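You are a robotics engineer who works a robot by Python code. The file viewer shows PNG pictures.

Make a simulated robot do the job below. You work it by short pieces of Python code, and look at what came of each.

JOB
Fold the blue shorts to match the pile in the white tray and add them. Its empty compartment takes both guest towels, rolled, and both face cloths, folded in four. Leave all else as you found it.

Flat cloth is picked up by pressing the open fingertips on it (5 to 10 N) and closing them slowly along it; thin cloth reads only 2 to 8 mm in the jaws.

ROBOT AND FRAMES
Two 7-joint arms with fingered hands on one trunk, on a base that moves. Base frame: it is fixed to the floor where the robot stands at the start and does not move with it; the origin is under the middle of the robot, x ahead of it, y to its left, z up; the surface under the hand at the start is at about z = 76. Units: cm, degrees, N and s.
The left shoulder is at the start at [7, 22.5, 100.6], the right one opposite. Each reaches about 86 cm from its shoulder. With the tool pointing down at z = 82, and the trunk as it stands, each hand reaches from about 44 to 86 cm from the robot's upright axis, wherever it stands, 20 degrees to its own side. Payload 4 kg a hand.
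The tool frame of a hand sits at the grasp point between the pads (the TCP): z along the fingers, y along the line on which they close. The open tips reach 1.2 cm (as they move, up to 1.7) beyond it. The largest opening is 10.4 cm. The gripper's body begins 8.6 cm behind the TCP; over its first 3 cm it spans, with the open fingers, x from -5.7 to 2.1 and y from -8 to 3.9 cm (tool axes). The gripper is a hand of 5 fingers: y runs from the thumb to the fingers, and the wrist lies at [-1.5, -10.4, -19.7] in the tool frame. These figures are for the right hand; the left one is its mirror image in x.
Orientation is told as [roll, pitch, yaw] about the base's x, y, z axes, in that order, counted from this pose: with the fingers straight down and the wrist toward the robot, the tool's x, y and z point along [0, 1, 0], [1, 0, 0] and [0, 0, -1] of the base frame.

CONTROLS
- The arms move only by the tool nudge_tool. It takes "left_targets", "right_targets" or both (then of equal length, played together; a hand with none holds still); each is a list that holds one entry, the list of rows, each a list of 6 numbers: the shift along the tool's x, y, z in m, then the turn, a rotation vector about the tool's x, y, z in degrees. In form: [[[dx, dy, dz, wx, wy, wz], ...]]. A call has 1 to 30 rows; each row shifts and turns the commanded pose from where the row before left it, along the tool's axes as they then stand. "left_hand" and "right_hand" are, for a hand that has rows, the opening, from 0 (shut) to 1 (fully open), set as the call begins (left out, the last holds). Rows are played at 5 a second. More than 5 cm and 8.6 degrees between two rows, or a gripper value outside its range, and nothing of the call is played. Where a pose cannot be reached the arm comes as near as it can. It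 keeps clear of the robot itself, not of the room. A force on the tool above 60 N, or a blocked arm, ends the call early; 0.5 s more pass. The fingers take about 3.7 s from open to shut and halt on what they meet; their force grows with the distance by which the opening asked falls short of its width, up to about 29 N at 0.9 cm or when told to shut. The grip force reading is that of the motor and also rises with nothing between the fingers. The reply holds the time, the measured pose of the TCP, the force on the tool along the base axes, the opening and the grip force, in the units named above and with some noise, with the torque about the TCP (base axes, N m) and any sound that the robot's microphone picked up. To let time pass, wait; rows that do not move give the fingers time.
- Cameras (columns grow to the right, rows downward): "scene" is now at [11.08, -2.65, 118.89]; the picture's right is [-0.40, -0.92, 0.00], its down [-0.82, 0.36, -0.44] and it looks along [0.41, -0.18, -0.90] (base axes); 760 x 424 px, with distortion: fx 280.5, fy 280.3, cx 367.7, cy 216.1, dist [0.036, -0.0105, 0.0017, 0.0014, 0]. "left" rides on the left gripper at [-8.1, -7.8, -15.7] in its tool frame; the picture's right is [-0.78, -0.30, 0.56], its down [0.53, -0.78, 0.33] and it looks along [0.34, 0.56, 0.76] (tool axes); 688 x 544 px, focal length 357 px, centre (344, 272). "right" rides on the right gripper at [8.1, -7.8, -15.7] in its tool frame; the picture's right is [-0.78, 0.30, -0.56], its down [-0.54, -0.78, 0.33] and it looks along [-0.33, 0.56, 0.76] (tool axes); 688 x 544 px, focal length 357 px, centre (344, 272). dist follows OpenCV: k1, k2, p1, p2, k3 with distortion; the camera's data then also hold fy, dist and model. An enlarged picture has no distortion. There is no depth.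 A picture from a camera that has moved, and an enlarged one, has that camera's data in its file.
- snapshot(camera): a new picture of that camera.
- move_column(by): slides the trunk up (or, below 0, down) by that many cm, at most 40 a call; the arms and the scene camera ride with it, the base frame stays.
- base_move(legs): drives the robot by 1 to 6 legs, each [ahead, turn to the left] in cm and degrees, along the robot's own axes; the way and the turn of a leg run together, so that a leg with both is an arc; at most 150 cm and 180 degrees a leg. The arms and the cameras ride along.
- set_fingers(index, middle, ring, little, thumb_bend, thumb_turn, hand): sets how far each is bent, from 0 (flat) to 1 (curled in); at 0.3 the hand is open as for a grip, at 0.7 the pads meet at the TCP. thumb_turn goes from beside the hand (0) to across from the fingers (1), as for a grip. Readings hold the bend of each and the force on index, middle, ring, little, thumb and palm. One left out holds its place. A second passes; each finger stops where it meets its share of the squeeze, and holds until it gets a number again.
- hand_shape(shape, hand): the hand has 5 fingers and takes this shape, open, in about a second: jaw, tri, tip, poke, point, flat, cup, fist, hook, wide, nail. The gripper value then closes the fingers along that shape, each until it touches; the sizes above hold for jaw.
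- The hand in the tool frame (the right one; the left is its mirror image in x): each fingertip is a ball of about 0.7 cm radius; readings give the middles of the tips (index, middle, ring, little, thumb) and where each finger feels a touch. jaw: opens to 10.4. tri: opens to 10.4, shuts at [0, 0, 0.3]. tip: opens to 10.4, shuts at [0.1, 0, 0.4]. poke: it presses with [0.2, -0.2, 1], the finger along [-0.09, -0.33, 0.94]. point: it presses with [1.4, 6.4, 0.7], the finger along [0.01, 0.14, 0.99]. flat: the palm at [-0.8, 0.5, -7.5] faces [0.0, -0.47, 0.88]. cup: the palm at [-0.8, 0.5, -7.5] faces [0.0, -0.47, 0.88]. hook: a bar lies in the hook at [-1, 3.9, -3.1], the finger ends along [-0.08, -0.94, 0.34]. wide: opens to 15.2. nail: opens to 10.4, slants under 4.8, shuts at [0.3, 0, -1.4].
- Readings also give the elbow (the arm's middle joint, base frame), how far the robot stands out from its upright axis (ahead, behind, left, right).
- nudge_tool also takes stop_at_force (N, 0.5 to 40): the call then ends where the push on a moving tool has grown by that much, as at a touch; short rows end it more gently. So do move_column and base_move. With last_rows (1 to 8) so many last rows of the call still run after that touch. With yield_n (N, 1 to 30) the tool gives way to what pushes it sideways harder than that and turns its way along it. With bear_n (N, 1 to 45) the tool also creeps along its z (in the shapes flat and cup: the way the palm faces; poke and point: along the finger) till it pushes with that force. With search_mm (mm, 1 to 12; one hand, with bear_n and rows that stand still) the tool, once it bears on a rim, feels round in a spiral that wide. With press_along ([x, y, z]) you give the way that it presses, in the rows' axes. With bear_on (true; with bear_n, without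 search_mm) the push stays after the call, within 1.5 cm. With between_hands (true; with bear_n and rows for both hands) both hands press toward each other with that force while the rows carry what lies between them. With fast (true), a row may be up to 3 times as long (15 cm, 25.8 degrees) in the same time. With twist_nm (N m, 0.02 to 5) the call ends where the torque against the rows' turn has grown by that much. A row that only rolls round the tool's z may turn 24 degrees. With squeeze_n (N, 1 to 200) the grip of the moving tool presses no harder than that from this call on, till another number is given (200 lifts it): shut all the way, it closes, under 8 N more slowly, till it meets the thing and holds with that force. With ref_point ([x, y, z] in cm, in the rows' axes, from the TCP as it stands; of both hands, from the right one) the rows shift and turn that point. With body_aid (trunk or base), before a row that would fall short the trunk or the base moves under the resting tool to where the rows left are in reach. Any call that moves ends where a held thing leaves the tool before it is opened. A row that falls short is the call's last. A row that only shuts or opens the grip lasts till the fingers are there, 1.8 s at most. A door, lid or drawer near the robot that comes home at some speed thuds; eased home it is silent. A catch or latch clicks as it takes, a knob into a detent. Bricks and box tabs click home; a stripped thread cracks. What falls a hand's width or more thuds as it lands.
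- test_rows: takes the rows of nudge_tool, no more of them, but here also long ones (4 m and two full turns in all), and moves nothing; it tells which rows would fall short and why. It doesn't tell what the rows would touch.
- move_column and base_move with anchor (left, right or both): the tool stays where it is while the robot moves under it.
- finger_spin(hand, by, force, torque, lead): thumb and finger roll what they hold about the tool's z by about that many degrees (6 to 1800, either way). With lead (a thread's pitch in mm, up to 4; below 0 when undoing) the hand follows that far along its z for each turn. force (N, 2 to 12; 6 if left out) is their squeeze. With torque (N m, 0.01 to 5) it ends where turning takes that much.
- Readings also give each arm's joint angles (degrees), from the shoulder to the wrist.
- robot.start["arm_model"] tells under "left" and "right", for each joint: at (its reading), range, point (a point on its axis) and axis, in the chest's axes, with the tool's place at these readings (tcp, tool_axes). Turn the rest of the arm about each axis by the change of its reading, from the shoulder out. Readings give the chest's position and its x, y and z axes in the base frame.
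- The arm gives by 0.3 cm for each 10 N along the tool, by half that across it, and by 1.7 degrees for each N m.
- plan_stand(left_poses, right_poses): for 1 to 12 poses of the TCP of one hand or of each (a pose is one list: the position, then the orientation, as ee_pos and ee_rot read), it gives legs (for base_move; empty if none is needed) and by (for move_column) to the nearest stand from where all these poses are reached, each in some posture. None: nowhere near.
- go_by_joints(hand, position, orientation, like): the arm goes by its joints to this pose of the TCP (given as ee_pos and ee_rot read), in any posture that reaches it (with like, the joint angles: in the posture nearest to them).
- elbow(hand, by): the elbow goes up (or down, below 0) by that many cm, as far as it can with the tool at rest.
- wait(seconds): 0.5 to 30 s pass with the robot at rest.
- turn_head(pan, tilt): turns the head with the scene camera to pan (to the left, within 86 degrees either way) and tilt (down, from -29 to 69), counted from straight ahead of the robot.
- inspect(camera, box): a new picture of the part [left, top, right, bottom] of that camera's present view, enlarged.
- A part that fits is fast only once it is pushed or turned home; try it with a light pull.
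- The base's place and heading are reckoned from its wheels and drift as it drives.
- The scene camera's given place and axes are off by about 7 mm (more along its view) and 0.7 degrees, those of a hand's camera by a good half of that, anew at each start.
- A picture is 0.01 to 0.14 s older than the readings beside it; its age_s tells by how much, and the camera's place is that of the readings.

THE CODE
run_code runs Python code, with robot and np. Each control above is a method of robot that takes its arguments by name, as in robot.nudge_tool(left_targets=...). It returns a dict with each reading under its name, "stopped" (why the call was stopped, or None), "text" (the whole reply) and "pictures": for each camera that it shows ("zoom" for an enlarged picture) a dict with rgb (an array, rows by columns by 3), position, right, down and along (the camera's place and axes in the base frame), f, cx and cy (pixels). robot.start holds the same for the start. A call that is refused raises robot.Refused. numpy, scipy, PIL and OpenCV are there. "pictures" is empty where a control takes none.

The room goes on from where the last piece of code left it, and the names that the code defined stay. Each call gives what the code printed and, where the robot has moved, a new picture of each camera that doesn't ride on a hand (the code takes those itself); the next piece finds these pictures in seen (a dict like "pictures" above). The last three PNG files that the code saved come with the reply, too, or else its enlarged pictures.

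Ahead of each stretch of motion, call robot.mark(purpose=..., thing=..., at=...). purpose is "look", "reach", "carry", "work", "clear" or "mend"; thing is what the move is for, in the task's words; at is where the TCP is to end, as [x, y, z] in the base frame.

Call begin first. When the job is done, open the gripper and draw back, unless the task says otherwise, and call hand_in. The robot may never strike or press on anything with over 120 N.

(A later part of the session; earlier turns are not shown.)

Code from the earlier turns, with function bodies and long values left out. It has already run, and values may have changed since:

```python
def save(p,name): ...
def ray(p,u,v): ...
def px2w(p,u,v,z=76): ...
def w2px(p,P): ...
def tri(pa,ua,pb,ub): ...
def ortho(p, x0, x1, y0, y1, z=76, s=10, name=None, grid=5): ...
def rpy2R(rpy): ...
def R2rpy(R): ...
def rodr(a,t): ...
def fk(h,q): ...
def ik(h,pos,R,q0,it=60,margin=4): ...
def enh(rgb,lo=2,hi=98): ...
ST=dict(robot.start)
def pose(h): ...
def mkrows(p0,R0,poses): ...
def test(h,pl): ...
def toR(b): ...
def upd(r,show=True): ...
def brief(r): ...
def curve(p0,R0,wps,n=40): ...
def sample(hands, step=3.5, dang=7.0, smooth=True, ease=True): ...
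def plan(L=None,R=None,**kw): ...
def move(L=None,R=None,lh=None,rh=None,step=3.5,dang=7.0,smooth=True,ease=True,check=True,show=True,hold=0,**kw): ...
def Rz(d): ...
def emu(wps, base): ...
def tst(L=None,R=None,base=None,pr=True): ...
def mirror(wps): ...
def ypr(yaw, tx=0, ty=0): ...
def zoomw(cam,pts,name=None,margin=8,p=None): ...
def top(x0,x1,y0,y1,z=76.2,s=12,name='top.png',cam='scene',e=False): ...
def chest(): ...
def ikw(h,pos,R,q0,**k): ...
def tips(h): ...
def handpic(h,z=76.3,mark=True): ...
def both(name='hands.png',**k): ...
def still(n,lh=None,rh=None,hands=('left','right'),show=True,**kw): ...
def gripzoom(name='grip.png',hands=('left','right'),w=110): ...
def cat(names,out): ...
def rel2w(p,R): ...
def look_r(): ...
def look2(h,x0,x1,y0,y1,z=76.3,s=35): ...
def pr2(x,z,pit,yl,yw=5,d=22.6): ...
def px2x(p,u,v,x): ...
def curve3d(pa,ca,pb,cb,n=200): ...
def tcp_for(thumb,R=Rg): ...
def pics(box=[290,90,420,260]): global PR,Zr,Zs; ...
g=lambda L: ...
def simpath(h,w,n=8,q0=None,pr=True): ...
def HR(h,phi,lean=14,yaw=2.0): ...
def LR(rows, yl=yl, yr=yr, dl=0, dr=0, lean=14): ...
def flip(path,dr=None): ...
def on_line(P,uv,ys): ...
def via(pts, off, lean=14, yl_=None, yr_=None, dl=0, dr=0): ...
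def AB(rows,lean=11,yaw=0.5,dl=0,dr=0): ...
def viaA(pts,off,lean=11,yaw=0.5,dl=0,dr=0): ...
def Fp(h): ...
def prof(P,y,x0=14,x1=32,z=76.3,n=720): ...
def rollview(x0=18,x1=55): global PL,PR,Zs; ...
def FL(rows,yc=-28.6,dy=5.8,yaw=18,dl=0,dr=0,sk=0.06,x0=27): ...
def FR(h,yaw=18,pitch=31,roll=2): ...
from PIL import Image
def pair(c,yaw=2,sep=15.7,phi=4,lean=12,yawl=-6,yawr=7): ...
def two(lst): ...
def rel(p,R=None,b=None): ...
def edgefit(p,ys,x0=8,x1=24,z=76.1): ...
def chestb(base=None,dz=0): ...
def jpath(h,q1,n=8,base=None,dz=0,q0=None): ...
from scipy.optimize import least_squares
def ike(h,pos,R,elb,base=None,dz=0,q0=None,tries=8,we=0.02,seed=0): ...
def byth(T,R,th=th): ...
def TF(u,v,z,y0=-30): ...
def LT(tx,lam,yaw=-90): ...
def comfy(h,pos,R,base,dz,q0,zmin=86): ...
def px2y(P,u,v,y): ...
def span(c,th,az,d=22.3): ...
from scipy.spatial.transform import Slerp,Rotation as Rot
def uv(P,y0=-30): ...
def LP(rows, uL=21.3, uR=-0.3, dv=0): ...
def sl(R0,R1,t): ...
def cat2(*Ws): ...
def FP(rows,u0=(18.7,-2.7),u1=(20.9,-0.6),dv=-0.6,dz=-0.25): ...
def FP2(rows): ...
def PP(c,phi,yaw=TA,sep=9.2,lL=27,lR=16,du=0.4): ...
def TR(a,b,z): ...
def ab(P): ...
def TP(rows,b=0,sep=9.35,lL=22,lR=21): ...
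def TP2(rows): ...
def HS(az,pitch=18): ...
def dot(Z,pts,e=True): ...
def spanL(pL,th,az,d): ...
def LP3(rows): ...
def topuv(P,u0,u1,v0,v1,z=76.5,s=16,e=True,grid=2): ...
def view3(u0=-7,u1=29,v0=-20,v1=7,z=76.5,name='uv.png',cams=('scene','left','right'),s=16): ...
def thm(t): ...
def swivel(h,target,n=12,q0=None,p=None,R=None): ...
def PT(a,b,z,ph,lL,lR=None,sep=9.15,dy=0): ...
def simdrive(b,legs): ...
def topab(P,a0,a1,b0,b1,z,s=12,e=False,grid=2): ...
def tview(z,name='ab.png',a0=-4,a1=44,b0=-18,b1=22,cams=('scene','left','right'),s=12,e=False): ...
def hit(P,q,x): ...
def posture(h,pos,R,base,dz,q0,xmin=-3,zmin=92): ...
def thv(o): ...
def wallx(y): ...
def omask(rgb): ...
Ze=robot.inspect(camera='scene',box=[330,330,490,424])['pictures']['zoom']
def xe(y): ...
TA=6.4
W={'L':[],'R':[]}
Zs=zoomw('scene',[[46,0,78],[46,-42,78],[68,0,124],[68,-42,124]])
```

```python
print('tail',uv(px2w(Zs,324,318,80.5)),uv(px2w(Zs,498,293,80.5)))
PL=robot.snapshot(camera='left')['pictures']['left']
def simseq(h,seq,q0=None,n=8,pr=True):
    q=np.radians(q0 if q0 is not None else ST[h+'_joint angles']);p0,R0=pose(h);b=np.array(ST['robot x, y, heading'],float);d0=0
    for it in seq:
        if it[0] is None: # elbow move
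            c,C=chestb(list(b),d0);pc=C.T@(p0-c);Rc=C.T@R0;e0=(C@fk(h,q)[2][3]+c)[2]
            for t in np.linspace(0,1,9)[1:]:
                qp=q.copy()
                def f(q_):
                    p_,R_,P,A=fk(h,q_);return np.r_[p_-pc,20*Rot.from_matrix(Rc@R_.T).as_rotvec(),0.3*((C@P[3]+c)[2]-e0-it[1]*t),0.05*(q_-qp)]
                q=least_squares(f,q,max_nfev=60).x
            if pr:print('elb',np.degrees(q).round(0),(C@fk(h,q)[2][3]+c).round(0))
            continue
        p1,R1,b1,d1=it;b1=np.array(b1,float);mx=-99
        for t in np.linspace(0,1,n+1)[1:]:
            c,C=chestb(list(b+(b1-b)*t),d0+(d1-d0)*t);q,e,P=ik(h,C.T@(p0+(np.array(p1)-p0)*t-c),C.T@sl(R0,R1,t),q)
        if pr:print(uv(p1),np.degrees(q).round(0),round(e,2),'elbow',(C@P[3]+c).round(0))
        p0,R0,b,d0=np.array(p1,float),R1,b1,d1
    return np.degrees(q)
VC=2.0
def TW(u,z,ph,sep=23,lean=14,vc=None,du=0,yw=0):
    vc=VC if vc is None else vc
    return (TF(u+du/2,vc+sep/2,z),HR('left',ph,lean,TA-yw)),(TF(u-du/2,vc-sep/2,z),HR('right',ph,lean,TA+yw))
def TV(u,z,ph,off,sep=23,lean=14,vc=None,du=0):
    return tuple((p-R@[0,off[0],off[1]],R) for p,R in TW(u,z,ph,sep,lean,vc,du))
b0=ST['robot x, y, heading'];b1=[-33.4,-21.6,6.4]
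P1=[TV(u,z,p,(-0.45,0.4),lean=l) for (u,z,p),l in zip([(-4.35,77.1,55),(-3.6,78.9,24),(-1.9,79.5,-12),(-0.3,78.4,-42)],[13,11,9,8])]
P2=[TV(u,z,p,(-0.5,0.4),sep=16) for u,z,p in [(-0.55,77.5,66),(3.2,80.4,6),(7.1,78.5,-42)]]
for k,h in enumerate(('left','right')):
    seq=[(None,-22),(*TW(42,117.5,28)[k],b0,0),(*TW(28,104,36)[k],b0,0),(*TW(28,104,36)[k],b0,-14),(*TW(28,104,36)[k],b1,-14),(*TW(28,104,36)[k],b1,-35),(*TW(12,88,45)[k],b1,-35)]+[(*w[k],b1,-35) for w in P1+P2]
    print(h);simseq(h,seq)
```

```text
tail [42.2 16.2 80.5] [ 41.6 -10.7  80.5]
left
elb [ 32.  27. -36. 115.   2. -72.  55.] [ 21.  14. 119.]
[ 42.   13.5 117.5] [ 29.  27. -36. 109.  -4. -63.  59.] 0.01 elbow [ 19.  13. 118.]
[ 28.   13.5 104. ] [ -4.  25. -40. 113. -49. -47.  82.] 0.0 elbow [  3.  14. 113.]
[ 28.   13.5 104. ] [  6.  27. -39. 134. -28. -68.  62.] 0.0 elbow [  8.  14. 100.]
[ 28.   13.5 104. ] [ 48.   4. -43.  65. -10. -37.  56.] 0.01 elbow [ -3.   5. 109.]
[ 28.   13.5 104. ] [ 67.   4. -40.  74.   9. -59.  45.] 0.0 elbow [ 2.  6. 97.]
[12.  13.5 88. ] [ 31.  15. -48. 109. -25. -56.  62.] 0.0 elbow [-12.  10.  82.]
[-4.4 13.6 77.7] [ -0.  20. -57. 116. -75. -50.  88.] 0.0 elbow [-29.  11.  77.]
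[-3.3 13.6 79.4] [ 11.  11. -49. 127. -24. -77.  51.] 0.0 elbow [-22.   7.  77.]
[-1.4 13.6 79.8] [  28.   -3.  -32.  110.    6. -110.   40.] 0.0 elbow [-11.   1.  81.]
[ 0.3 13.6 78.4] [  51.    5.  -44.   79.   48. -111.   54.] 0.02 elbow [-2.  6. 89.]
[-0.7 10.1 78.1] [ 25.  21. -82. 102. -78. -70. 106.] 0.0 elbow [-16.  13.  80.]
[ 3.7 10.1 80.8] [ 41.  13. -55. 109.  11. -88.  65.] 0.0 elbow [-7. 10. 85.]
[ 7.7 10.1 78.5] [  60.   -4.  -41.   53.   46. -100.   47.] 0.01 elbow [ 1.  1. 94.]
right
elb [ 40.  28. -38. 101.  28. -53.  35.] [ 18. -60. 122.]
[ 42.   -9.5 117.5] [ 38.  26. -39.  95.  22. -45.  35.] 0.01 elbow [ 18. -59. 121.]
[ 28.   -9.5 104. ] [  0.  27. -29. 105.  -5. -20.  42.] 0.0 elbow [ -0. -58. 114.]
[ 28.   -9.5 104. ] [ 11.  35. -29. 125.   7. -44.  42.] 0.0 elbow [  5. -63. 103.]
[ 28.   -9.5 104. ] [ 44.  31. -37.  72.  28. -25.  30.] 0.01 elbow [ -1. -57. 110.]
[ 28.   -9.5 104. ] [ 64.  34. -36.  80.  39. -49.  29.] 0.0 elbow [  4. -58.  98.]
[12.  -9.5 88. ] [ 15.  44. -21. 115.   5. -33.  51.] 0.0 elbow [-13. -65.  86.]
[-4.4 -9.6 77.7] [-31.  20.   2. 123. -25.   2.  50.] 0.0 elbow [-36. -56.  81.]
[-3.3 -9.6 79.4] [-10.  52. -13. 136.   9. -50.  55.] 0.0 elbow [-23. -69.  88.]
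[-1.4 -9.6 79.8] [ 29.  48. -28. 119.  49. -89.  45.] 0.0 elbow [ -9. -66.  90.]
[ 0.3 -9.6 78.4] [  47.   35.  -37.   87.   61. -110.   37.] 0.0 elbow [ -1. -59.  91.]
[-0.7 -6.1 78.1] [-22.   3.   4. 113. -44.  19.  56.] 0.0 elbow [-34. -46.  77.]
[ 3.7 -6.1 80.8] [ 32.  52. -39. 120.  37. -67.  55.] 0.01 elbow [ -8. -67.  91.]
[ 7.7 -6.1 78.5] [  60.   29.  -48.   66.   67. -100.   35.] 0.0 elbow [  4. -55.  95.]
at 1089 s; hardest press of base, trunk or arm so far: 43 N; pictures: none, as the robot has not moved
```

```python
for b1,eb,vc in (([-33.4,-19.1,-4.2],(-22,-8),2),([-33.4,-21.6,6.4],(-22,-6),2),([-33.2,-23.5,6.4],(-22,-10),5)):
    VC=vc;print('=====',b1,eb,vc)
    P1=[TV(u,z,p,(-0.45,0.4),lean=l) for (u,z,p),l in zip([(-4.35,77.1,55),(-3.6,78.9,24),(-1.9,79.5,-12),(-0.3,78.4,-42)],[13,11,9,8])]
    P2=[TV(u,z,p,(-0.5,0.4),sep=16) for u,z,p in [(-2,82.5,26),(-4.2,77.4,65),(-0.55,77.5,66),(3.2,80.4,6),(7.1,78.5,-42)]]
    for k,h in enumerate(('left','right')):
        seq=[(None,eb[k]),(*TW(42,117.5,28)[k],b0,0),(*TW(28,104,30)[k],b0,0),(*TW(28,104,30)[k],b0,-14),(*TW(28,104,30)[k],b1,-14),(*TW(28,104,30)[k],b1,-35),(*TW(12,88,45)[k],b1,-35)]+[(*w[k],b1,-35) for w in P1+P2]
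        print(h);simseq(h,seq)
VC=2
```

```text
===== [-33.4, -19.1, -4.2] (-22, -8) 2
left
elb [ 32.  27. -36. 115.   2. -72.  55.] [ 21.  14. 119.]
[ 42.   13.5 117.5] [ 29.  27. -36. 109.  -4. -63.  59.] 0.01 elbow [ 19.  13. 118.]
[ 28.   13.5 104. ] [ -1.  27. -41. 115. -37. -52.  76.] 0.0 elbow [  5.  14. 114.]
[ 28.   13.5 104. ] [ 10.  27. -39. 134. -20. -75.  60.] 0.0 elbow [ 11.  14. 101.]
[ 28.   13.5 104. ] [ 44.  14. -37.  76.  -4. -49.  54.] 0.0 elbow [ -0.   8. 108.]
[ 28.   13.5 104. ] [ 65.  13. -33.  82.  10. -71.  43.] 0.0 elbow [ 6.  7. 96.]
[12.  13.5 88. ] [ 26.  22. -43. 116. -28. -63.  65.] 0.0 elbow [-9. 12. 81.]
[-4.4 13.6 77.7] [ -3.  24. -56. 119. -78. -61.  90.] 0.0 elbow [-24.  14.  78.]
[-3.3 13.6 79.4] [  6.  14. -45. 131. -30. -82.  55.] 0.0 elbow [-19.   9.  77.]
[-1.4 13.6 79.8] [  31.   13.  -37.  117.   17. -111.   58.] 0.02 elbow [-6.  8. 82.]
[ 0.3 13.6 78.4] [  48.   17.  -43.   89.   53. -111.   64.] 0.0 elbow [ 1.  9. 89.]
[-1.7 10.1 83.1] [ 40.  25. -72. 129. -15. -96.  84.] 0.0 elbow [-3. 14. 86.]
[-4.3 10.1 78. ] [ 32.  25. -96. 109. -73. -93. 104.] 0.0 elbow [-8. 14. 82.]
[-0.7 10.1 78.1] [ 34.  26. -94. 106. -71. -89. 107.] 0.0 elbow [-6. 14. 83.]
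[ 3.7 10.1 80.8] [ 47.  26. -62. 116.  16. -90.  81.] 0.0 elbow [-0. 14. 89.]
[ 7.7 10.1 78.5] [ 59.  13. -49.  67.  59. -98.  59.] 0.0 elbow [ 4.  7. 93.]
right
elb [ 72.  43. -84. 101.  24. -38.  75.] [ 22. -67. 136.]
[ 42.   -9.5 117.5] [ 66.  40. -82.  95.  14. -35.  79.] 0.01 elbow [ 22. -65. 133.]
[ 28.   -9.5 104. ] [ 33.  48. -74. 107. -27. -36.  98.] 0.0 elbow [ 11. -68. 124.]
[ 28.   -9.5 104. ] [ 51.  55. -75. 125.  -0. -47.  85.] 0.0 elbow [ 13. -71. 117.]
[ 28.   -9.5 104. ] [ 78.  25. -95.  55.  38. -11.  64.] 0.01 elbow [  1. -56. 123.]
[ 28.   -9.5 104. ] [ 106.   26. -110.   62.   82.  -20.   42.] 0.02 elbow [  1. -57. 117.]
[12.  -9.5 88. ] [ 60.  52. -78. 107. -18. -31. 101.] 0.01 elbow [-11. -69.  98.]
[-4.4 -9.6 77.7] [ 22.  62. -72. 118. -76. -46. 132.] 0.0 elbow [-23. -71.  93.]
[-3.3 -9.6 79.4] [ 49.  66. -78. 129.   1. -44.  86.] 0.0 elbow [-18. -72.  99.]
[-1.4 -9.6 79.8] [ 74.  52. -84. 109.  64. -65.  54.] 0.0 elbow [ -9. -68. 103.]
[ 0.3 -9.6 78.4] [ 78.  33. -86.  75.  89. -86.  36.] 0.0 elbow [ -1. -61. 103.]
[-1.7 -6.1 83.1] [ 55.  61. -80. 130.   5. -48.  87.] 0.01 elbow [-15. -71.  99.]
[-4.3 -6.1 78. ] [ 21.  55. -74. 113. -90. -54. 136.] 0.0 elbow [-22. -69.  90.]
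[-0.7 -6.1 78.1] [ 24.  51. -73. 108. -90. -51. 138.] 0.0 elbow [-20. -67.  89.]
[ 3.7 -6.1 80.8] [ 73.  50. -87. 111.  44. -49.  68.] 0.0 elbow [ -8. -68. 102.]
[ 7.7 -6.1 78.5] [ 81.  18. -89.  49.  97. -83.  28.] 0.02 elbow [  3. -53. 104.]
===== [-33.4, -21.6, 6.4] (-22, -6) 2
left
elb [ 32.  27. -36. 115.   2. -72.  55.] [ 21.  14. 119.]
[ 42.   13.5 117.5] [ 29.  27. -36. 109.  -4. -63.  59.] 0.01 elbow [ 19.  13. 118.]
[ 28.   13.5 104. ] [ -1.  27. -41. 115. -37. -52.  76.] 0.0 elbow [  5.  14. 114.]
[ 28.   13.5 104. ] [ 10.  27. -39. 134. -20. -75.  60.] 0.0 elbow [ 11.  14. 101.]
[ 28.   13.5 104. ] [ 51.   3. -42.  64.  -1. -42.  50.] 0.01 elbow [ -2.   5. 110.]
[ 28.   13.5 104. ] [ 70.   3. -38.  70.  13. -63.  41.] 0.0 elbow [ 3.  5. 99.]
[12.  13.5 88. ] [ 30.  15. -48. 109. -25. -56.  62.] 0.0 elbow [-12.  10.  82.]
[-4.4 13.6 77.7] [ -1.  20. -57. 116. -76. -50.  88.] 0.0 elbow [-29.  11.  77.]
[-3.3 13.6 79.4] [ 10.  11. -49. 127. -24. -77.  51.] 0.0 elbow [-22.   7.  77.]
[-1.4 13.6 79.8] [  28.   -3.  -32.  110.    5. -110.   40.] 0.0 elbow [-11.   1.  81.]
[ 0.3 13.6 78.4] [  51.    5.  -44.   79.   48. -111.   54.] 0.02 elbow [-2.  6. 89.]
[-1.7 10.1 83.1] [ 38.  19. -70. 125. -14. -88.  76.] 0.0 elbow [-10.  12.  84.]
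[-4.3 10.1 78. ] [ 27.  22. -90. 107. -77. -78. 104.] 0.0 elbow [-15.  14.  81.]
[-0.7 10.1 78.1] [ 31.  22. -88. 102. -75. -75. 107.] 0.0 elbow [-14.  13.  82.]
[ 3.7 10.1 80.8] [ 46.  16. -60. 109.  15. -86.  71.] 0.0 elbow [-6. 11. 87.]
[ 7.7 10.1 78.5] [ 62.  -1. -48.  53.  53. -98.  49.] 0.01 elbow [ 1.  3. 95.]
right
elb [ 77.  43. -91. 101.  22. -37.  81.] [ 22. -67. 138.]
[ 42.   -9.5 117.5] [ 71.  40. -89.  95.  12. -34.  85.] 0.01 elbow [ 23. -66. 135.]
[ 28.   -9.5 104. ] [ 39.  48. -81. 107. -29. -38. 104.] 0.0 elbow [ 12. -69. 126.]
[ 28.   -9.5 104. ] [ 57.  56. -82. 125.  -2. -48.  90.] 0.0 elbow [ 14. -72. 119.]
[ 28.   -9.5 104. ] [ 73.  41. -88.  71.  21. -19.  79.] 0.01 elbow [  3. -61. 122.]
[ 28.   -9.5 104. ] [ 104.   44. -102.   76.   61.  -29.   56.] 0.01 elbow [  3. -62. 114.]
[12.  -9.5 88. ] [ 61.  66. -84. 115. -24. -40. 112.] 0.0 elbow [ -7. -71. 102.]
[-4.4 -9.6 77.7] [ 32.  70. -93. 123. -74. -66. 134.] 0.0 elbow [-14. -73.  98.]
[-3.3 -9.6 79.4] [ 51.  77. -87. 136. -10. -50. 101.] 0.0 elbow [-13. -74. 103.]
[-1.4 -9.6 79.8] [ 73.  65. -86. 119.  61. -64.  62.] 0.0 elbow [ -5. -71. 104.]
[ 0.3 -9.6 78.4] [ 77.  48. -87.  87.  90. -83.  44.] 0.0 elbow [  2. -64. 104.]
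[-1.7 -6.1 83.1] [ 56.  73. -86. 138.  -4. -54.  99.] 0.01 elbow [-10. -73. 102.]
[-4.3 -6.1 78. ] [ 30.  62. -93. 118. -84. -74. 133.] 0.0 elbow [-12. -70.  94.]
[-0.7 -6.1 78.1] [ 33.  60. -91. 113. -82. -71. 135.] 0.0 elbow [-11. -69.  93.]
[ 3.7 -6.1 80.8] [ 73.  63. -90. 120.  38. -51.  78.] 0.0 elbow [ -5. -70. 104.]
[ 7.7 -6.1 78.5] [ 81.  35. -91.  66.  98. -79.  38.] 0.01 elbow [  6. -58. 104.]
===== [-33.2, -23.5, 6.4] (-22, -10) 5
left
elb [ 32.  27. -36. 115.   2. -72.  55.] [ 21.  14. 119.]
[ 42.   16.5 117.5] [ 27.  31. -34. 111.  -0. -61.  58.] 0.01 elbow [ 18.  16. 119.]
[ 28.   16.5 104. ] [ -4.  30. -36. 117. -35. -49.  75.] 0.0 elbow [  3.  16. 114.]
[ 28.   16.5 104. ] [  7.  32. -34. 137. -16. -72.  61.] 0.0 elbow [  9.  17. 102.]
[ 28.   16.5 104. ] [ 49.  10. -41.  68.   5. -41.  47.] 0.01 elbow [ -3.   7. 110.]
[ 28.   16.5 104. ] [ 69.  10. -38.  74.  19. -63.  39.] 0.0 elbow [ 2.  7. 98.]
[12.  16.5 88. ] [ 28.  21. -43. 113. -20. -53.  60.] 0.0 elbow [-14.  12.  82.]
[-4.4 16.6 77.7] [-10.  23. -45. 121. -76. -40.  89.] 0.01 elbow [-33.  11.  78.]
[-3.3 16.6 79.4] [  7.  18. -43. 132. -18. -74.  50.] 0.0 elbow [-24.   9.  77.]
[-1.4 16.6 79.8] [  28.    6.  -30.  114.   13. -110.   40.] 0.0 elbow [-12.   4.  80.]
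[ 0.3 16.6 78.4] [  51.   13.  -44.   83.   52. -111.   53.] 0.0 elbow [-3.  8. 89.]
[-1.7 13.1 83.1] [ 33.  27. -64. 130. -12. -84.  73.] 0.0 elbow [-12.  15.  84.]
[-4.3 13.1 78. ] [ 19.  30. -80. 112. -82. -69. 106.] 0.0 elbow [-20.  15.  81.]
[-0.7 13.1 78.1] [ 22.  29. -78. 107. -80. -67. 109.] 0.0 elbow [-18.  15.  81.]
[ 3.7 13.1 80.8] [ 43.  23. -56. 114.  18. -85.  68.] 0.0 elbow [-8. 13. 87.]
[ 7.7 13.1 78.5] [  61.    6.  -47.   59.   55. -100.   47.] 0.01 elbow [ 1.  5. 94.]
right
elb [ 67.  42. -77. 101.  25. -40.  69.] [ 21. -67. 134.]
[ 42.   -6.5 117.5] [ 61.  35. -76.  95.  14. -40.  74.] 0.01 elbow [ 23. -63. 131.]
[ 28.   -6.5 104. ] [ 30.  43. -71. 107. -25. -39.  92.] 0.0 elbow [ 11. -66. 122.]
[ 28.   -6.5 104. ] [ 46.  49. -70. 125.  -0. -53.  81.] 0.0 elbow [ 14. -69. 114.]
[ 28.   -6.5 104. ] [ 65.  36. -73.  72.  21. -27.  68.] 0.01 elbow [  4. -60. 118.]
[ 28.   -6.5 104. ] [ 88.  39. -76.  77.  49. -43.  52.] 0.0 elbow [  5. -61. 108.]
[12.  -6.5 88. ] [ 48.  57. -68. 117. -18. -45.  97.] 0.0 elbow [ -6. -70.  96.]
[-4.4 -6.6 77.7] [ 16.  62. -73. 125. -73. -61. 122.] 0.0 elbow [-15. -73.  92.]
[-3.3 -6.6 79.4] [ 34.  66. -69. 137.  -7. -60.  90.] 0.0 elbow [-11. -73.  97.]
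[-1.4 -6.6 79.8] [ 58.  56. -67. 119.  55. -76.  65.] 0.0 elbow [ -3. -69.  99.]
[ 0.3 -6.6 78.4] [ 65.  41. -68.  88.  79. -93.  49.] 0.0 elbow [  3. -62.  98.]
[-1.7 -3.1 83.1] [ 41.  61. -69. 138.  -2. -64.  89.] 0.01 elbow [ -8. -72.  96.]
[-4.3 -3.1 78. ] [ 16.  54. -76. 118. -86. -66. 124.] 0.0 elbow [-15. -70.  89.]
[-0.7 -3.1 78.1] [ 19.  51. -74. 114. -84. -63. 126.] 0.0 elbow [-13. -69.  88.]
[ 3.7 -3.1 80.8] [ 56.  53. -69. 120.  34. -64.  74.] 0.0 elbow [ -3. -68.  97.]
[ 7.7 -3.1 78.5] [ 70.  29. -71.  66.  82. -89.  43.] 0.0 elbow [  6. -56.  99.]
at 1089 s; hardest press of base, trunk or arm so far: 43 N; pictures: none, as the robot has not moved
```

```python
upd(robot.elbow(hand='left',by=-22),False);upd(robot.elbow(hand='right',by=-12),False)
print(ST['left_joint angles'],ST['right_joint angles'],ST['left_elbow'],ST['right_elbow'])
W=two([TW(39.5,118,27,sep=22.6),TW(36,114.2,28,sep=22.9),TW(31.5,109.5,29),TW(27.5,104.5,30)])
move(**W,step=2.2)
both()
def tview2(u0=-8,u1=48,v0=-16,v1=20,z=76.5,name='uv.png',cams=('scene','left','right'),s=12): view3(u0,u1,v0,v1,z,name,cams,s)
Zs=zoomw('scene',[TF(22,22,76),TF(22,-18,76),TF(48,22,106),TF(48,-18,106)]);Image.fromarray(enh(Zs['rgb'])).save('z.png')
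```

```text
[33.0, 28.4, -37.3, 115.3, 2.1, -72.5, 56.6] [62.2, 41.1, -70.8, 101.0, 26.5, -41.7, 63.5] [21.1, 14.0, 119.7] [20.9, -66.1, 132.1]
t 1096.2 stopped: None base [-6.47, -21.04, -4.2] chest z 143.66
  L [43.35, -13.56, 104.55] [-14.1, -29.9, 6.3] F [-0.1, -1.2, 2.6] open 0.0 grip 14.1 [0.0, 0.1, 0.0, 0.0, 0.0, 0.1]
  R [46.05, -36.31, 104.51] [13.8, -30.0, 6.1] F [-0.5, -0.6, 1.3] open 0.0 grip 14.5 [0.0, 0.0, 0.0, 0.0, 0.1, 0.0]
  > left joints allow a turn about the tool's z of: [330.0, -70.0]
  > right joints allow a turn about the tool's z of: [140.0, -300.0]
  > hardest press of base, trunk or arm so far: 43 N
  > stops so far: 2
at 1098 s; hardest press of base, trunk or arm so far: 43 N; pictures: scene, hands.png, z.png
```

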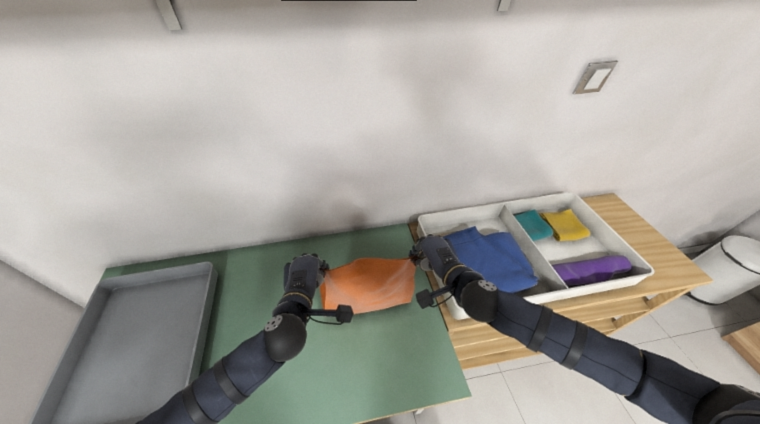

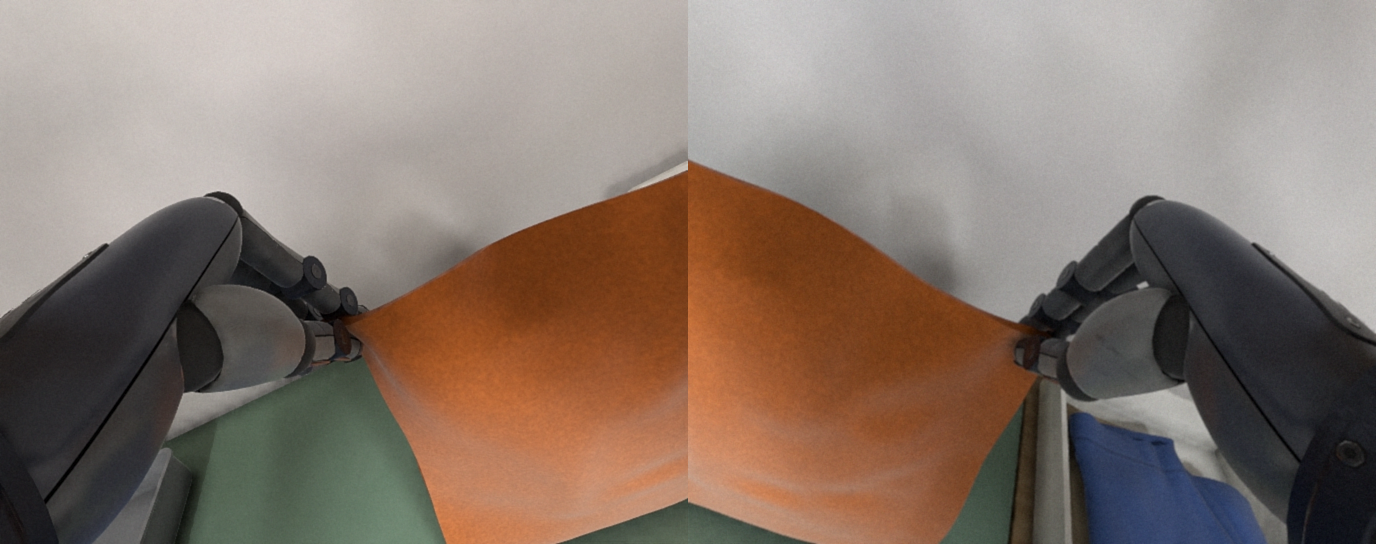

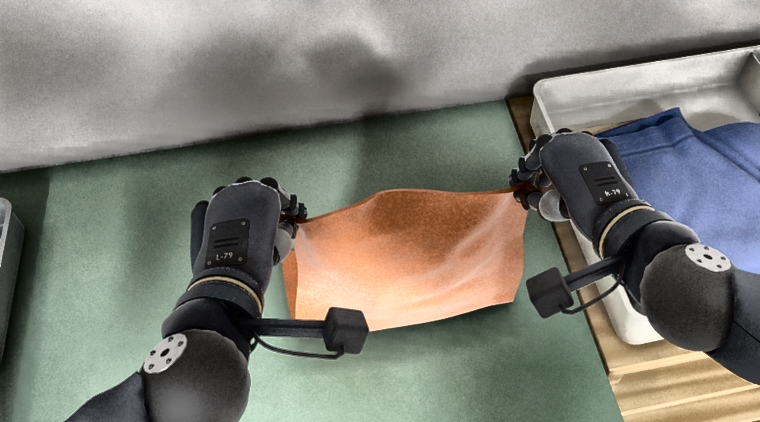

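```python
b0=ST['robot x, y, heading'];b1=[-33.4,-20,0]
for k,h in enumerate(('left','right')):
    w=TW(27.5,104.5,30)[k]
    print(h);simseq(h,[(*w,b0,-17),(*w,b0,-34),(*w,[-20,-20.3,-2],-34),(*w,b1,-34)])
    print(h,'split');simseq(h,[(*w,b0,-18),(*w,b1,-18),(*w,b1,-34)])
```

```text
left
[ 27.5  13.5 104.5] [ 16.  27. -39. 138. -16. -82.  59.] 0.0 elbow [13. 14. 98.]
[ 27.5  13.5 104.5] [  36.  -17.  -15.  140.  -23. -110.    9.] 0.73 elbow [ 22. -11.  85.]
[ 27.5  13.5 104.5] [ 43. -16.  -7. 114. -14. -89.  12.] 0.0 elbow [11. -8. 88.]
[ 27.5  13.5 104.5] [ 58. -14.  -3.  79. -10. -69.  15.] 0.0 elbow [ 2. -6. 94.]
left split
[ 27.5  13.5 104.5] [ 17.  27. -39. 139. -15. -84.  58.] 0.0 elbow [14. 14. 97.]
[ 27.5  13.5 104.5] [ 50.  10. -38.  77.   1. -53.  50.] 0.0 elbow [ -0.   7. 106.]
[ 27.5  13.5 104.5] [ 65.   9. -35.  79.  11. -69.  43.] 0.0 elbow [ 5.  6. 98.]
right
[ 27.5  -9.5 104.5] [ 44.  54. -61. 129.   9. -52.  74.] 0.0 elbow [ 12. -71. 113.]
[ 27.5  -9.5 104.5] [ 69.  53. -53. 132.  41. -68.  65.] 0.0 elbow [ 17. -71. 103.]
[ 27.5  -9.5 104.5] [ 73.  45. -56. 105.  44. -56.  51.] 0.0 elbow [  9. -66. 103.]
[ 27.5  -9.5 104.5] [ 79.  32. -59.  70.  53. -44.  32.] 0.0 elbow [  3. -59. 105.]
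right split
[ 27.5  -9.5 104.5] [ 46.  55. -61. 130.  11. -53.  73.] 0.0 elbow [ 13. -71. 112.]
[ 27.5  -9.5 104.5] [ 70.  33. -72.  68.  42. -25.  46.] 0.03 elbow [  1. -59. 116.]
[ 27.5  -9.5 104.5] [ 86.  34. -71.  70.  58. -39.  37.] 0.0 elbow [  2. -60. 108.]
at 1098 s; hardest press of base, trunk or arm so far: 43 N; pictures: none, as the robot has not moved
```

```python
r=upd(robot.move_column(by=-13,anchor='both'),False);print(r['stopped'])
r=upd(robot.base_move(legs=[[-27,4]],anchor='both'))
if not r['stopped']: r=upd(robot.move_column(by=-21,anchor='both'))
print(ST['left_joint angles'],ST['right_joint angles'],ST['left_elbow'],ST['right_elbow'])
print(uv(pose('left')[0]),uv(pose('right')[0]))
both()
```

```text
None
t 1106.8 stopped: None base [-32.5, -20.19, 0.4] chest z 130.71
  L [43.58, -12.66, 104.46] [-14.2, -29.7, 7.3] F [-0.3, -1.8, 3.3] open 0.0 grip 13.5 [0.0, 0.0, 0.0, 0.1, 0.0, 0.0]
  R [46.59, -35.43, 104.46] [14.0, -30.1, 7.1] F [-1.5, 0.3, 1.9] open 0.0 grip 14.3 [0.0, 0.1, 0.0, 0.0, 0.0, 0.0]
  > hardest press of base, trunk or arm so far: 43 N
  > stops so far: 2
t 1110.8 stopped: None base [-32.49, -20.19, 0.4] chest z 109.66
  L [43.6, -12.69, 104.52] [-14.2, -29.6, 7.3] F [-1.7, -2.6, 1.9] open 0.0 grip 14.4 [0.1, 0.1, 0.0, 0.0, 0.0, 0.0]
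  R [46.62, -35.46, 104.5] [14.0, -30.1, 7.1] F [-1.4, -0.8, -0.7] open 0.0 grip 14.0 [0.0, 0.1, 0.0, 0.1, 0.1, 0.0]
  > hardest press of base, trunk or arm so far: 43 N
  > stops so far: 2
[66.4, 10.3, -36.6, 78.7, 12.1, -68.7, 44.6] [90.9, 34.6, -80.4, 69.0, 61.3, -34.8, 40.3] [4.6, 7.3, 98.1] [2.7, -59.6, 110.4]
[ 27.8  14.3 104.5] [ 28.3  -8.7 104.5]
at 1112 s; hardest press of base, trunk or arm so far: 43 N; pictures: scene, hands.png
```

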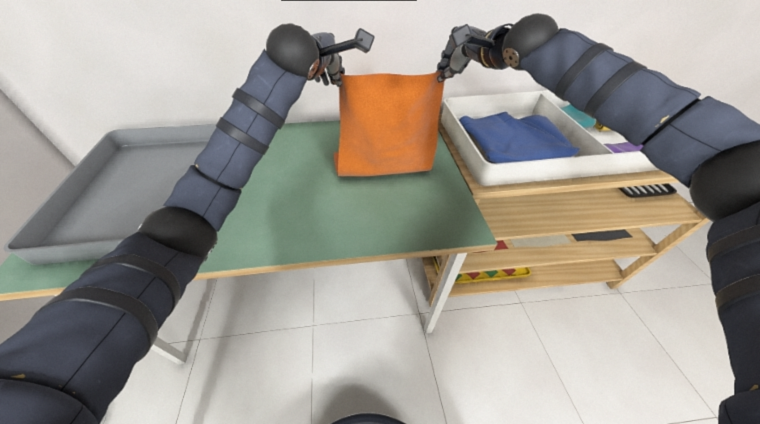

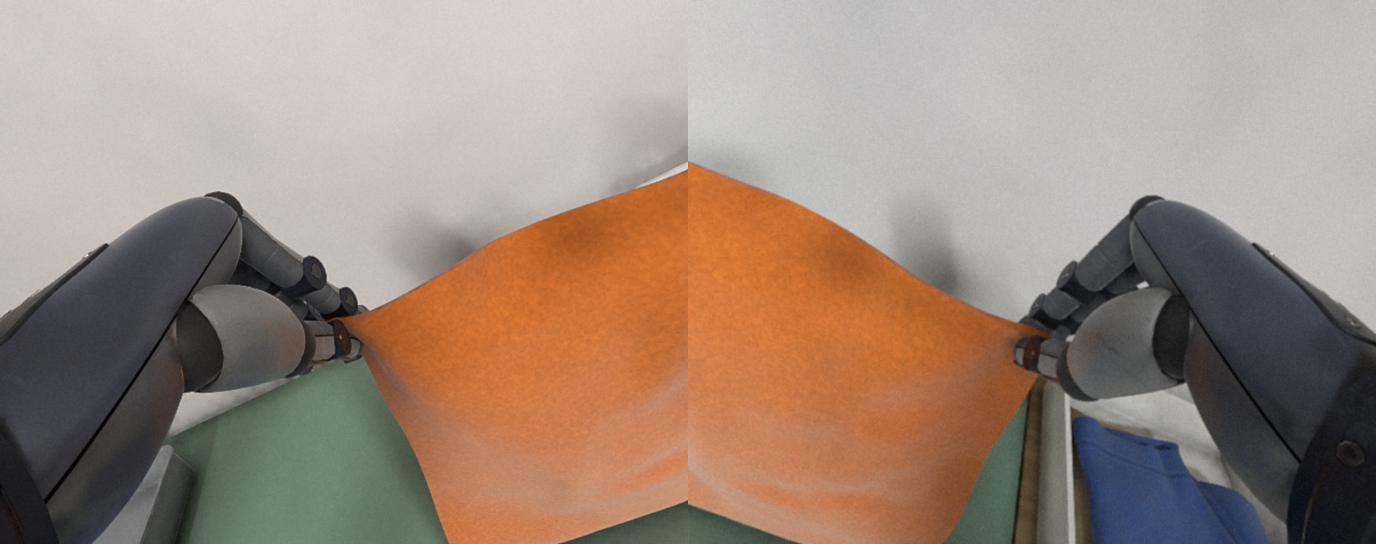

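```python
Ze=robot.inspect(camera='scene',box=[220,190,520,300])['pictures']['zoom'];save(Ze,'z.png')
k=edgefit(Ze,np.arange(-48,0,4),x0=10,x1=26)
print(np.degrees(np.arctan(-k[0])),px2w(robot.snapshot(camera='scene')['pictures']['scene'],497,243,76.1))
```

```text
[[-48.0, 20.15], [-44.0, 19.7], [-40.0, 19.2], [-36.0, 18.75], [-32.0, 18.2], [-28.0, 17.7], [-24.0, 17.2], [-20.0, 16.7], [-16.0, 16.2], [-12.0, 15.7], [-8.0, 15.2], [-4.0, 14.75]]
[-0.12425699 14.22348485]
7.08309629906743 [ 20.74378591 -50.27022469  76.1       ]
at 1112 s; hardest press of base, trunk or arm so far: 43 N; pictures: z.png
```

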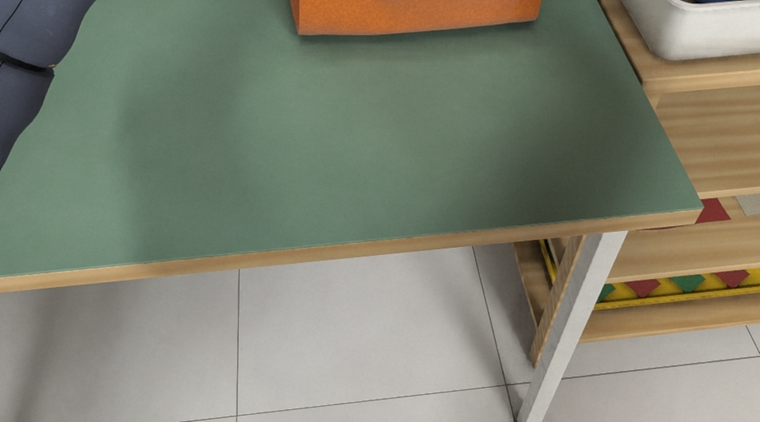

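```python
def xe(y): return 14.22-0.1243*y
TA=7.1
a,b=uv(pose('left')[0]),uv(pose('right')[0]);VC=round((a[1]+b[1])/2,1);print(a,b,VC)
W=two([TW(20,96.5,35),TW(11,88,43),TW(3,81.5,50,lean=13.5)])
simpath('left',W['L']);simpath('right',W['R'])
move(**W,step=2.8)
print(ST['left_joint angles'],ST['right_joint angles'],ST['left_elbow'],ST['right_elbow'])
view3(-8,48,-16,22,76.6,'uv.png',('scene',),s=14)
both()
```

```text
[ 27.6  14.  104.5] [ 27.8  -9.  104.5] 2.5
[ 48.6  16.  -40.5 100.7  -1.2 -68.8  53.7] 0.0 elbow [-0.9 10.4 89.6]
[ 28.   20.3 -47.  114.9 -26.  -63.   65.2] 0.0 elbow [-10.   12.6  82.5]
[ 11.3  22.2 -53.3 117.5 -54.4 -57.7  79.3] 0.0 elbow [-18.7  13.4  79.3]
[ 74.9  47.9 -75.3  94.6  29.4 -33.7  65.8] 0.0 elbow [ -2.6 -65.7 104. ]
[ 44.6  55.9 -61.4 111.7 -11.  -32.5  88.3] 0.0 elbow [-10.8 -68.9  96.1]
[ 14.8  56.6 -48.  117.2 -51.3 -31.7 110.3] 0.0 elbow [-19.2 -69.3  91.2]
t 1115.1 stopped: None base [-32.49, -20.19, 0.4] chest z 109.65
  L [19.17, -15.75, 81.43] [-13.5, -49.9, 7.0] F [-0.3, -2.6, 1.6] open 0.0 grip 14.5 [0.1, 0.1, 0.1, 0.0, 0.0, 0.0]
  R [21.96, -38.53, 81.42] [13.5, -49.8, 7.2] F [0.0, 0.2, 1.2] open 0.0 grip 14.0 [0.0, 0.0, 0.1, 0.0, 0.0, 0.0]
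  > left joints allow a turn about the tool's z of: [140.0, -60.0]
  > right joints allow a turn about the tool's z of: [140.0, -20.0]
  > hardest press of base, trunk or arm so far: 43 N
  > stops so far: 2
[12.2, 22.9, -54.5, 117.5, -54.2, -58.5, 80.1] [13.6, 56.1, -46.5, 117.3, -50.7, -30.9, 109.0] [-18.3, 13.8, 79.6] [-19.59, -69.2, 90.9]
at 1115 s; hardest press of base, trunk or arm so far: 43 N; pictures: scene, uv.png, hands.png
```

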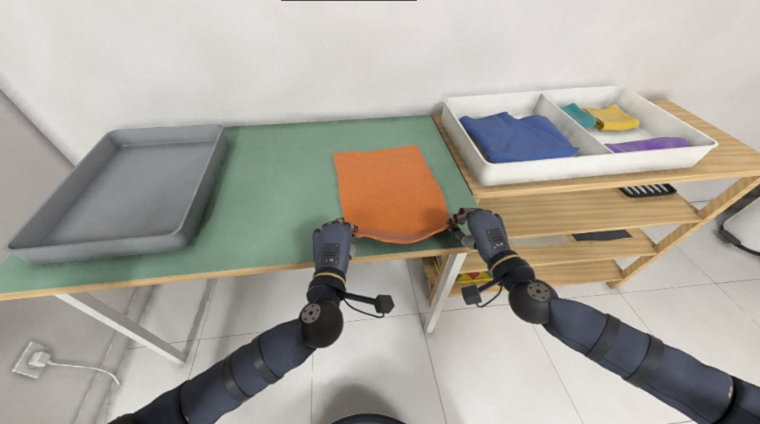

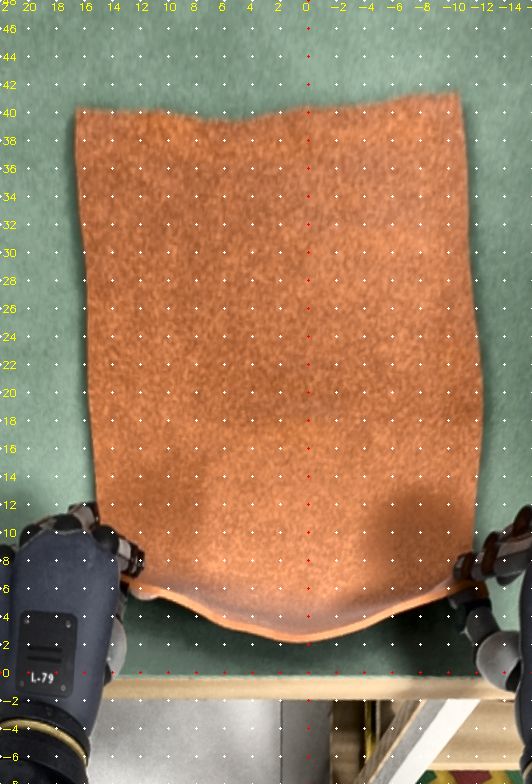

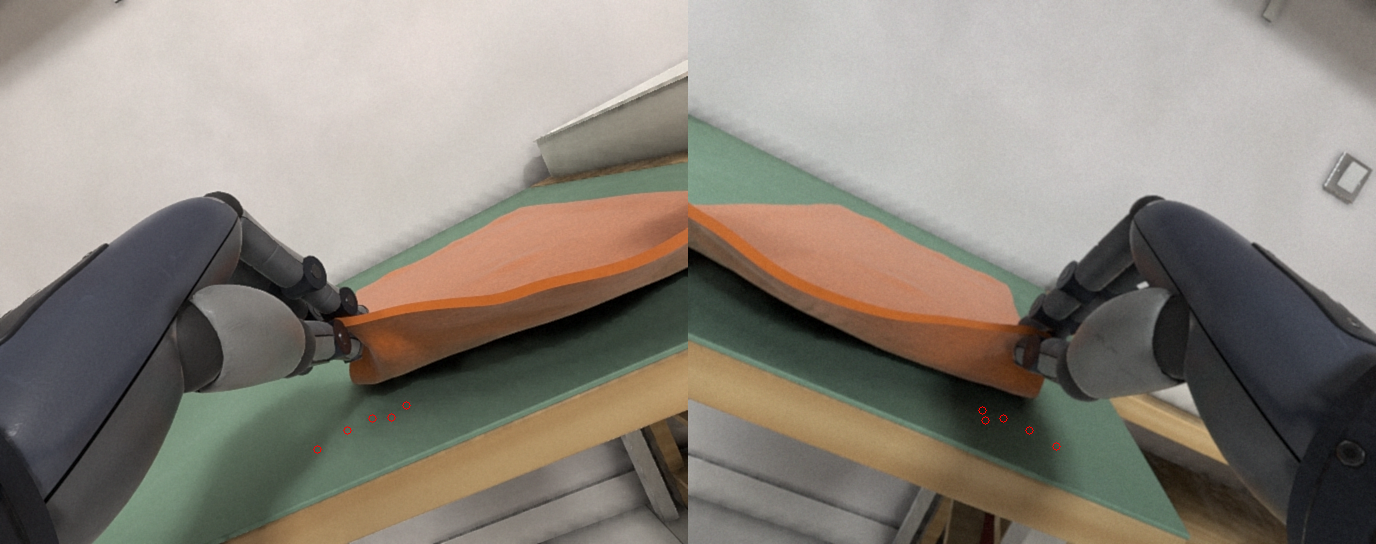

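```python
robot.mark(purpose='work',thing='orange guest towel (roll)',at=TF(0,14.2,78.4).round(1).tolist())
VC=2.3;SEP=23.8
W=two([TW(-1,78.9,54,sep=SEP,lean=13),TV(-4.35,77.1,55,(-0.45,0.4),sep=SEP,lean=13)])
move(**W,step=1.6)
print(ST['left_joint angles'],ST['right_joint angles'],ST['left_elbow'],ST['right_elbow'])
view3(-10,44,-16,22,76.6,'uv.png',('scene',),s=14)
both()
```

```text
t 1116.9 stopped: None base [-32.49, -20.19, 0.4] chest z 109.67
  L [11.83, -16.26, 77.71] [-13.1, -55.2, 7.1] F [0.1, -1.9, 2.8] open 0.0 grip 14.2 [0.0, 0.0, 0.1, 0.0, 0.0, 0.0]
  R [14.79, -40.12, 77.69] [13.1, -55.1, 7.2] F [0.6, 1.7, 1.2] open 0.0 grip 14.0 [0.0, 0.0, 0.0, 0.0, 0.0, 0.0]
  > left joints allow a turn about the tool's z of: [220.0, -70.0]
  > right joints allow a turn about the tool's z of: [160.0, -70.0]
  > hardest press of base, trunk or arm so far: 43 N
  > stops so far: 2
[1.8, 25.0, -61.2, 116.7, -77.0, -60.8, 93.1] [-4.8, 57.9, -42.5, 118.3, -83.9, -37.5, 132.1] [-24.1, 14.7, 79.1] [-25.6, -69.9, 91.0]
at 1117 s; hardest press of base, trunk or arm so far: 43 N; pictures: scene, uv.png, hands.png
```

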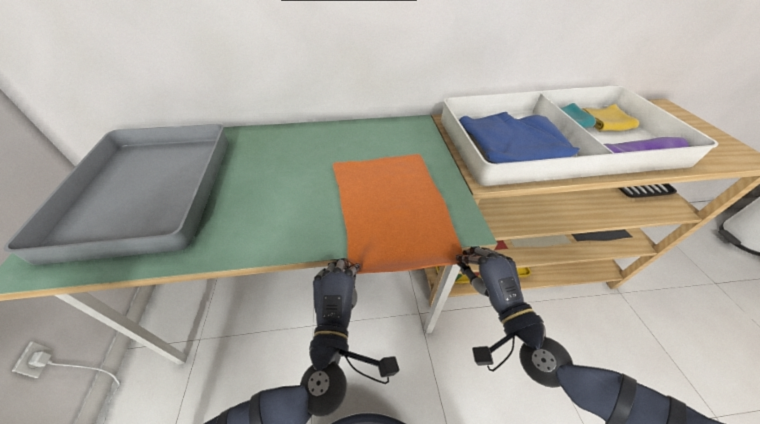

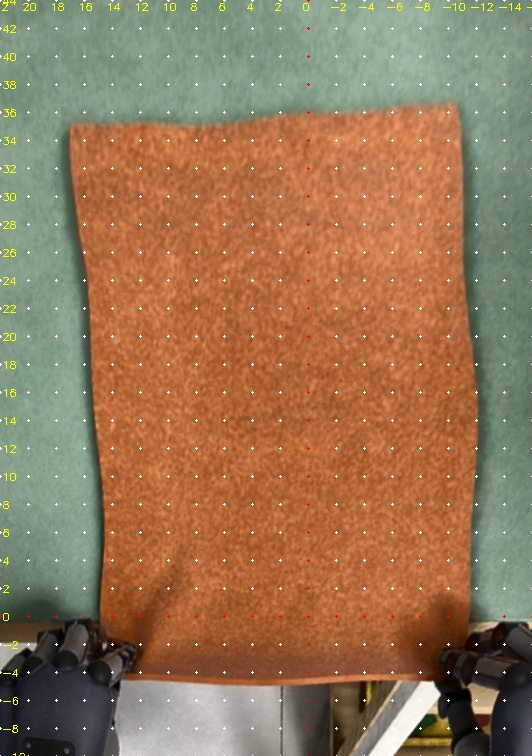

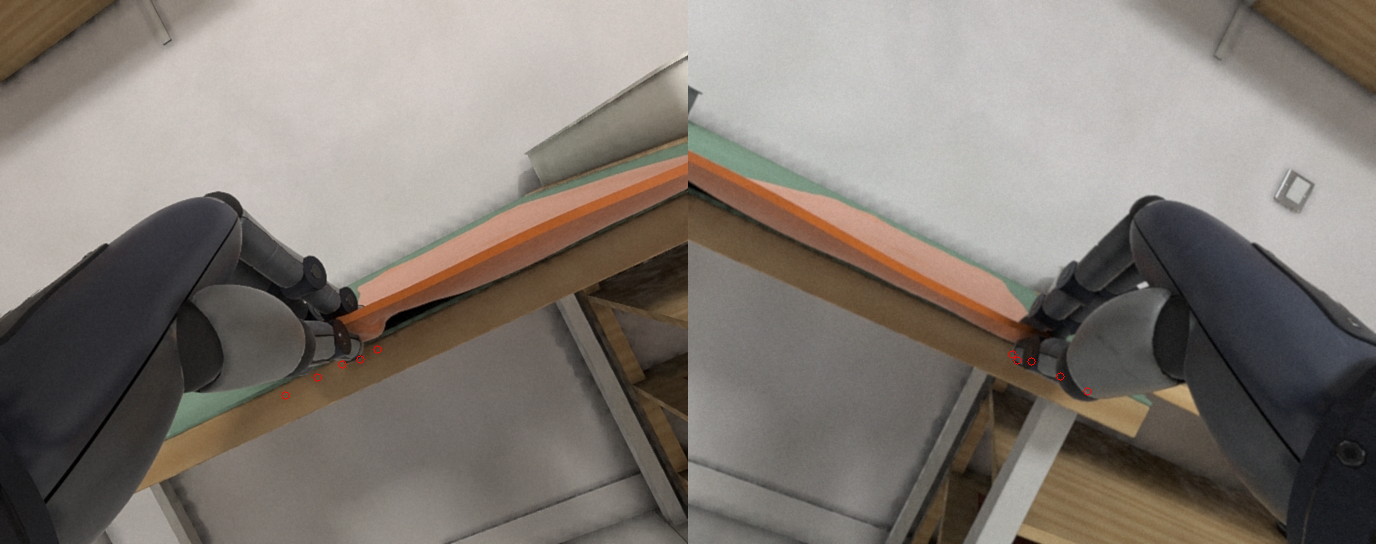

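```python
W=two([TV(u,z,p,(-0.45,0.4),sep=SEP,lean=l) for (u,z,p),l in zip([(-3.6,78.9,24),(-1.9,79.5,-12),(-0.3,78.4,-42)],[11,9,8])])
simpath('left',W['L']);simpath('right',W['R']);s=tst(**W)
if 'every row' in s:
    move(**W,step=1.5,dang=6.5)
    print(ST['left_joint angles'],ST['right_joint angles'],ST['left_elbow'],ST['right_elbow'])
    Zs=zoomw('scene',[TF(-7,20,76),TF(-7,-16,76),TF(10,20,80),TF(10,-16,80)]);Image.fromarray(enh(Zs['rgb'])).save('z.png')
    both()
```

```text
[ 10.2  16.9 -50.1 129.  -27.4 -80.7  59. ] 0.0 elbow [-19.1  10.6  78.4]
[  26.6    3.9  -31.8  114.3    7.8 -110.3   46.4] 0.0 elbow [-9.7  3.7 80.9]
[  47.8   12.1  -42.4   85.    49.3 -111.    58.9] 0.0 elbow [-0.9  8.1 88.9]
[ 24.9  67.4 -55.1 130.2   0.4 -44.1  80. ] 0.0 elbow [-18.5 -72.4  97.3]
[ 53.9  54.4 -61.2 112.4  57.8 -72.9  50.2] 0.0 elbow [ -8.3 -68.3  98.3]
[ 64.   36.7 -65.5  79.6  76.1 -94.7  36.7] 0.0 elbow [ -0.4 -60.7  98.3]
every row is in reach
t 1120.7 stopped: None base [-32.49, -20.19, 0.4] chest z 109.65
  L [16.47, -15.87, 78.42] [-7.9, 42.0, 7.3] F [1.8, 1.4, 4.1] open 0.0 grip 13.8 [0.0, 0.0, 0.1, 0.0, 0.0, 0.1]
  R [19.44, -39.61, 78.45] [7.7, 41.6, 6.9] F [0.4, -2.3, -0.2] open 0.0 grip 14.4 [0.0, 0.0, 0.0, 0.0, 0.0, 0.1]
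  > left joints allow a turn about the tool's z of: [130.0, -80.0]
  > right joints allow a turn about the tool's z of: [100.0, -90.0]
  > hardest press of base, trunk or arm so far: 43 N
  > stops so far: 2
[49.1, 13.3, -44.6, 85.0, 51.6, -109.7, 60.3] [63.5, 36.8, -64.6, 80.2, 75.4, -95.0, 36.8] [-0.5, 8.7, 89.5] [-0.5, -60.8, 98.1]
at 1121 s; hardest press of base, trunk or arm so far: 43 N; pictures: scene, z.png, hands.png
```

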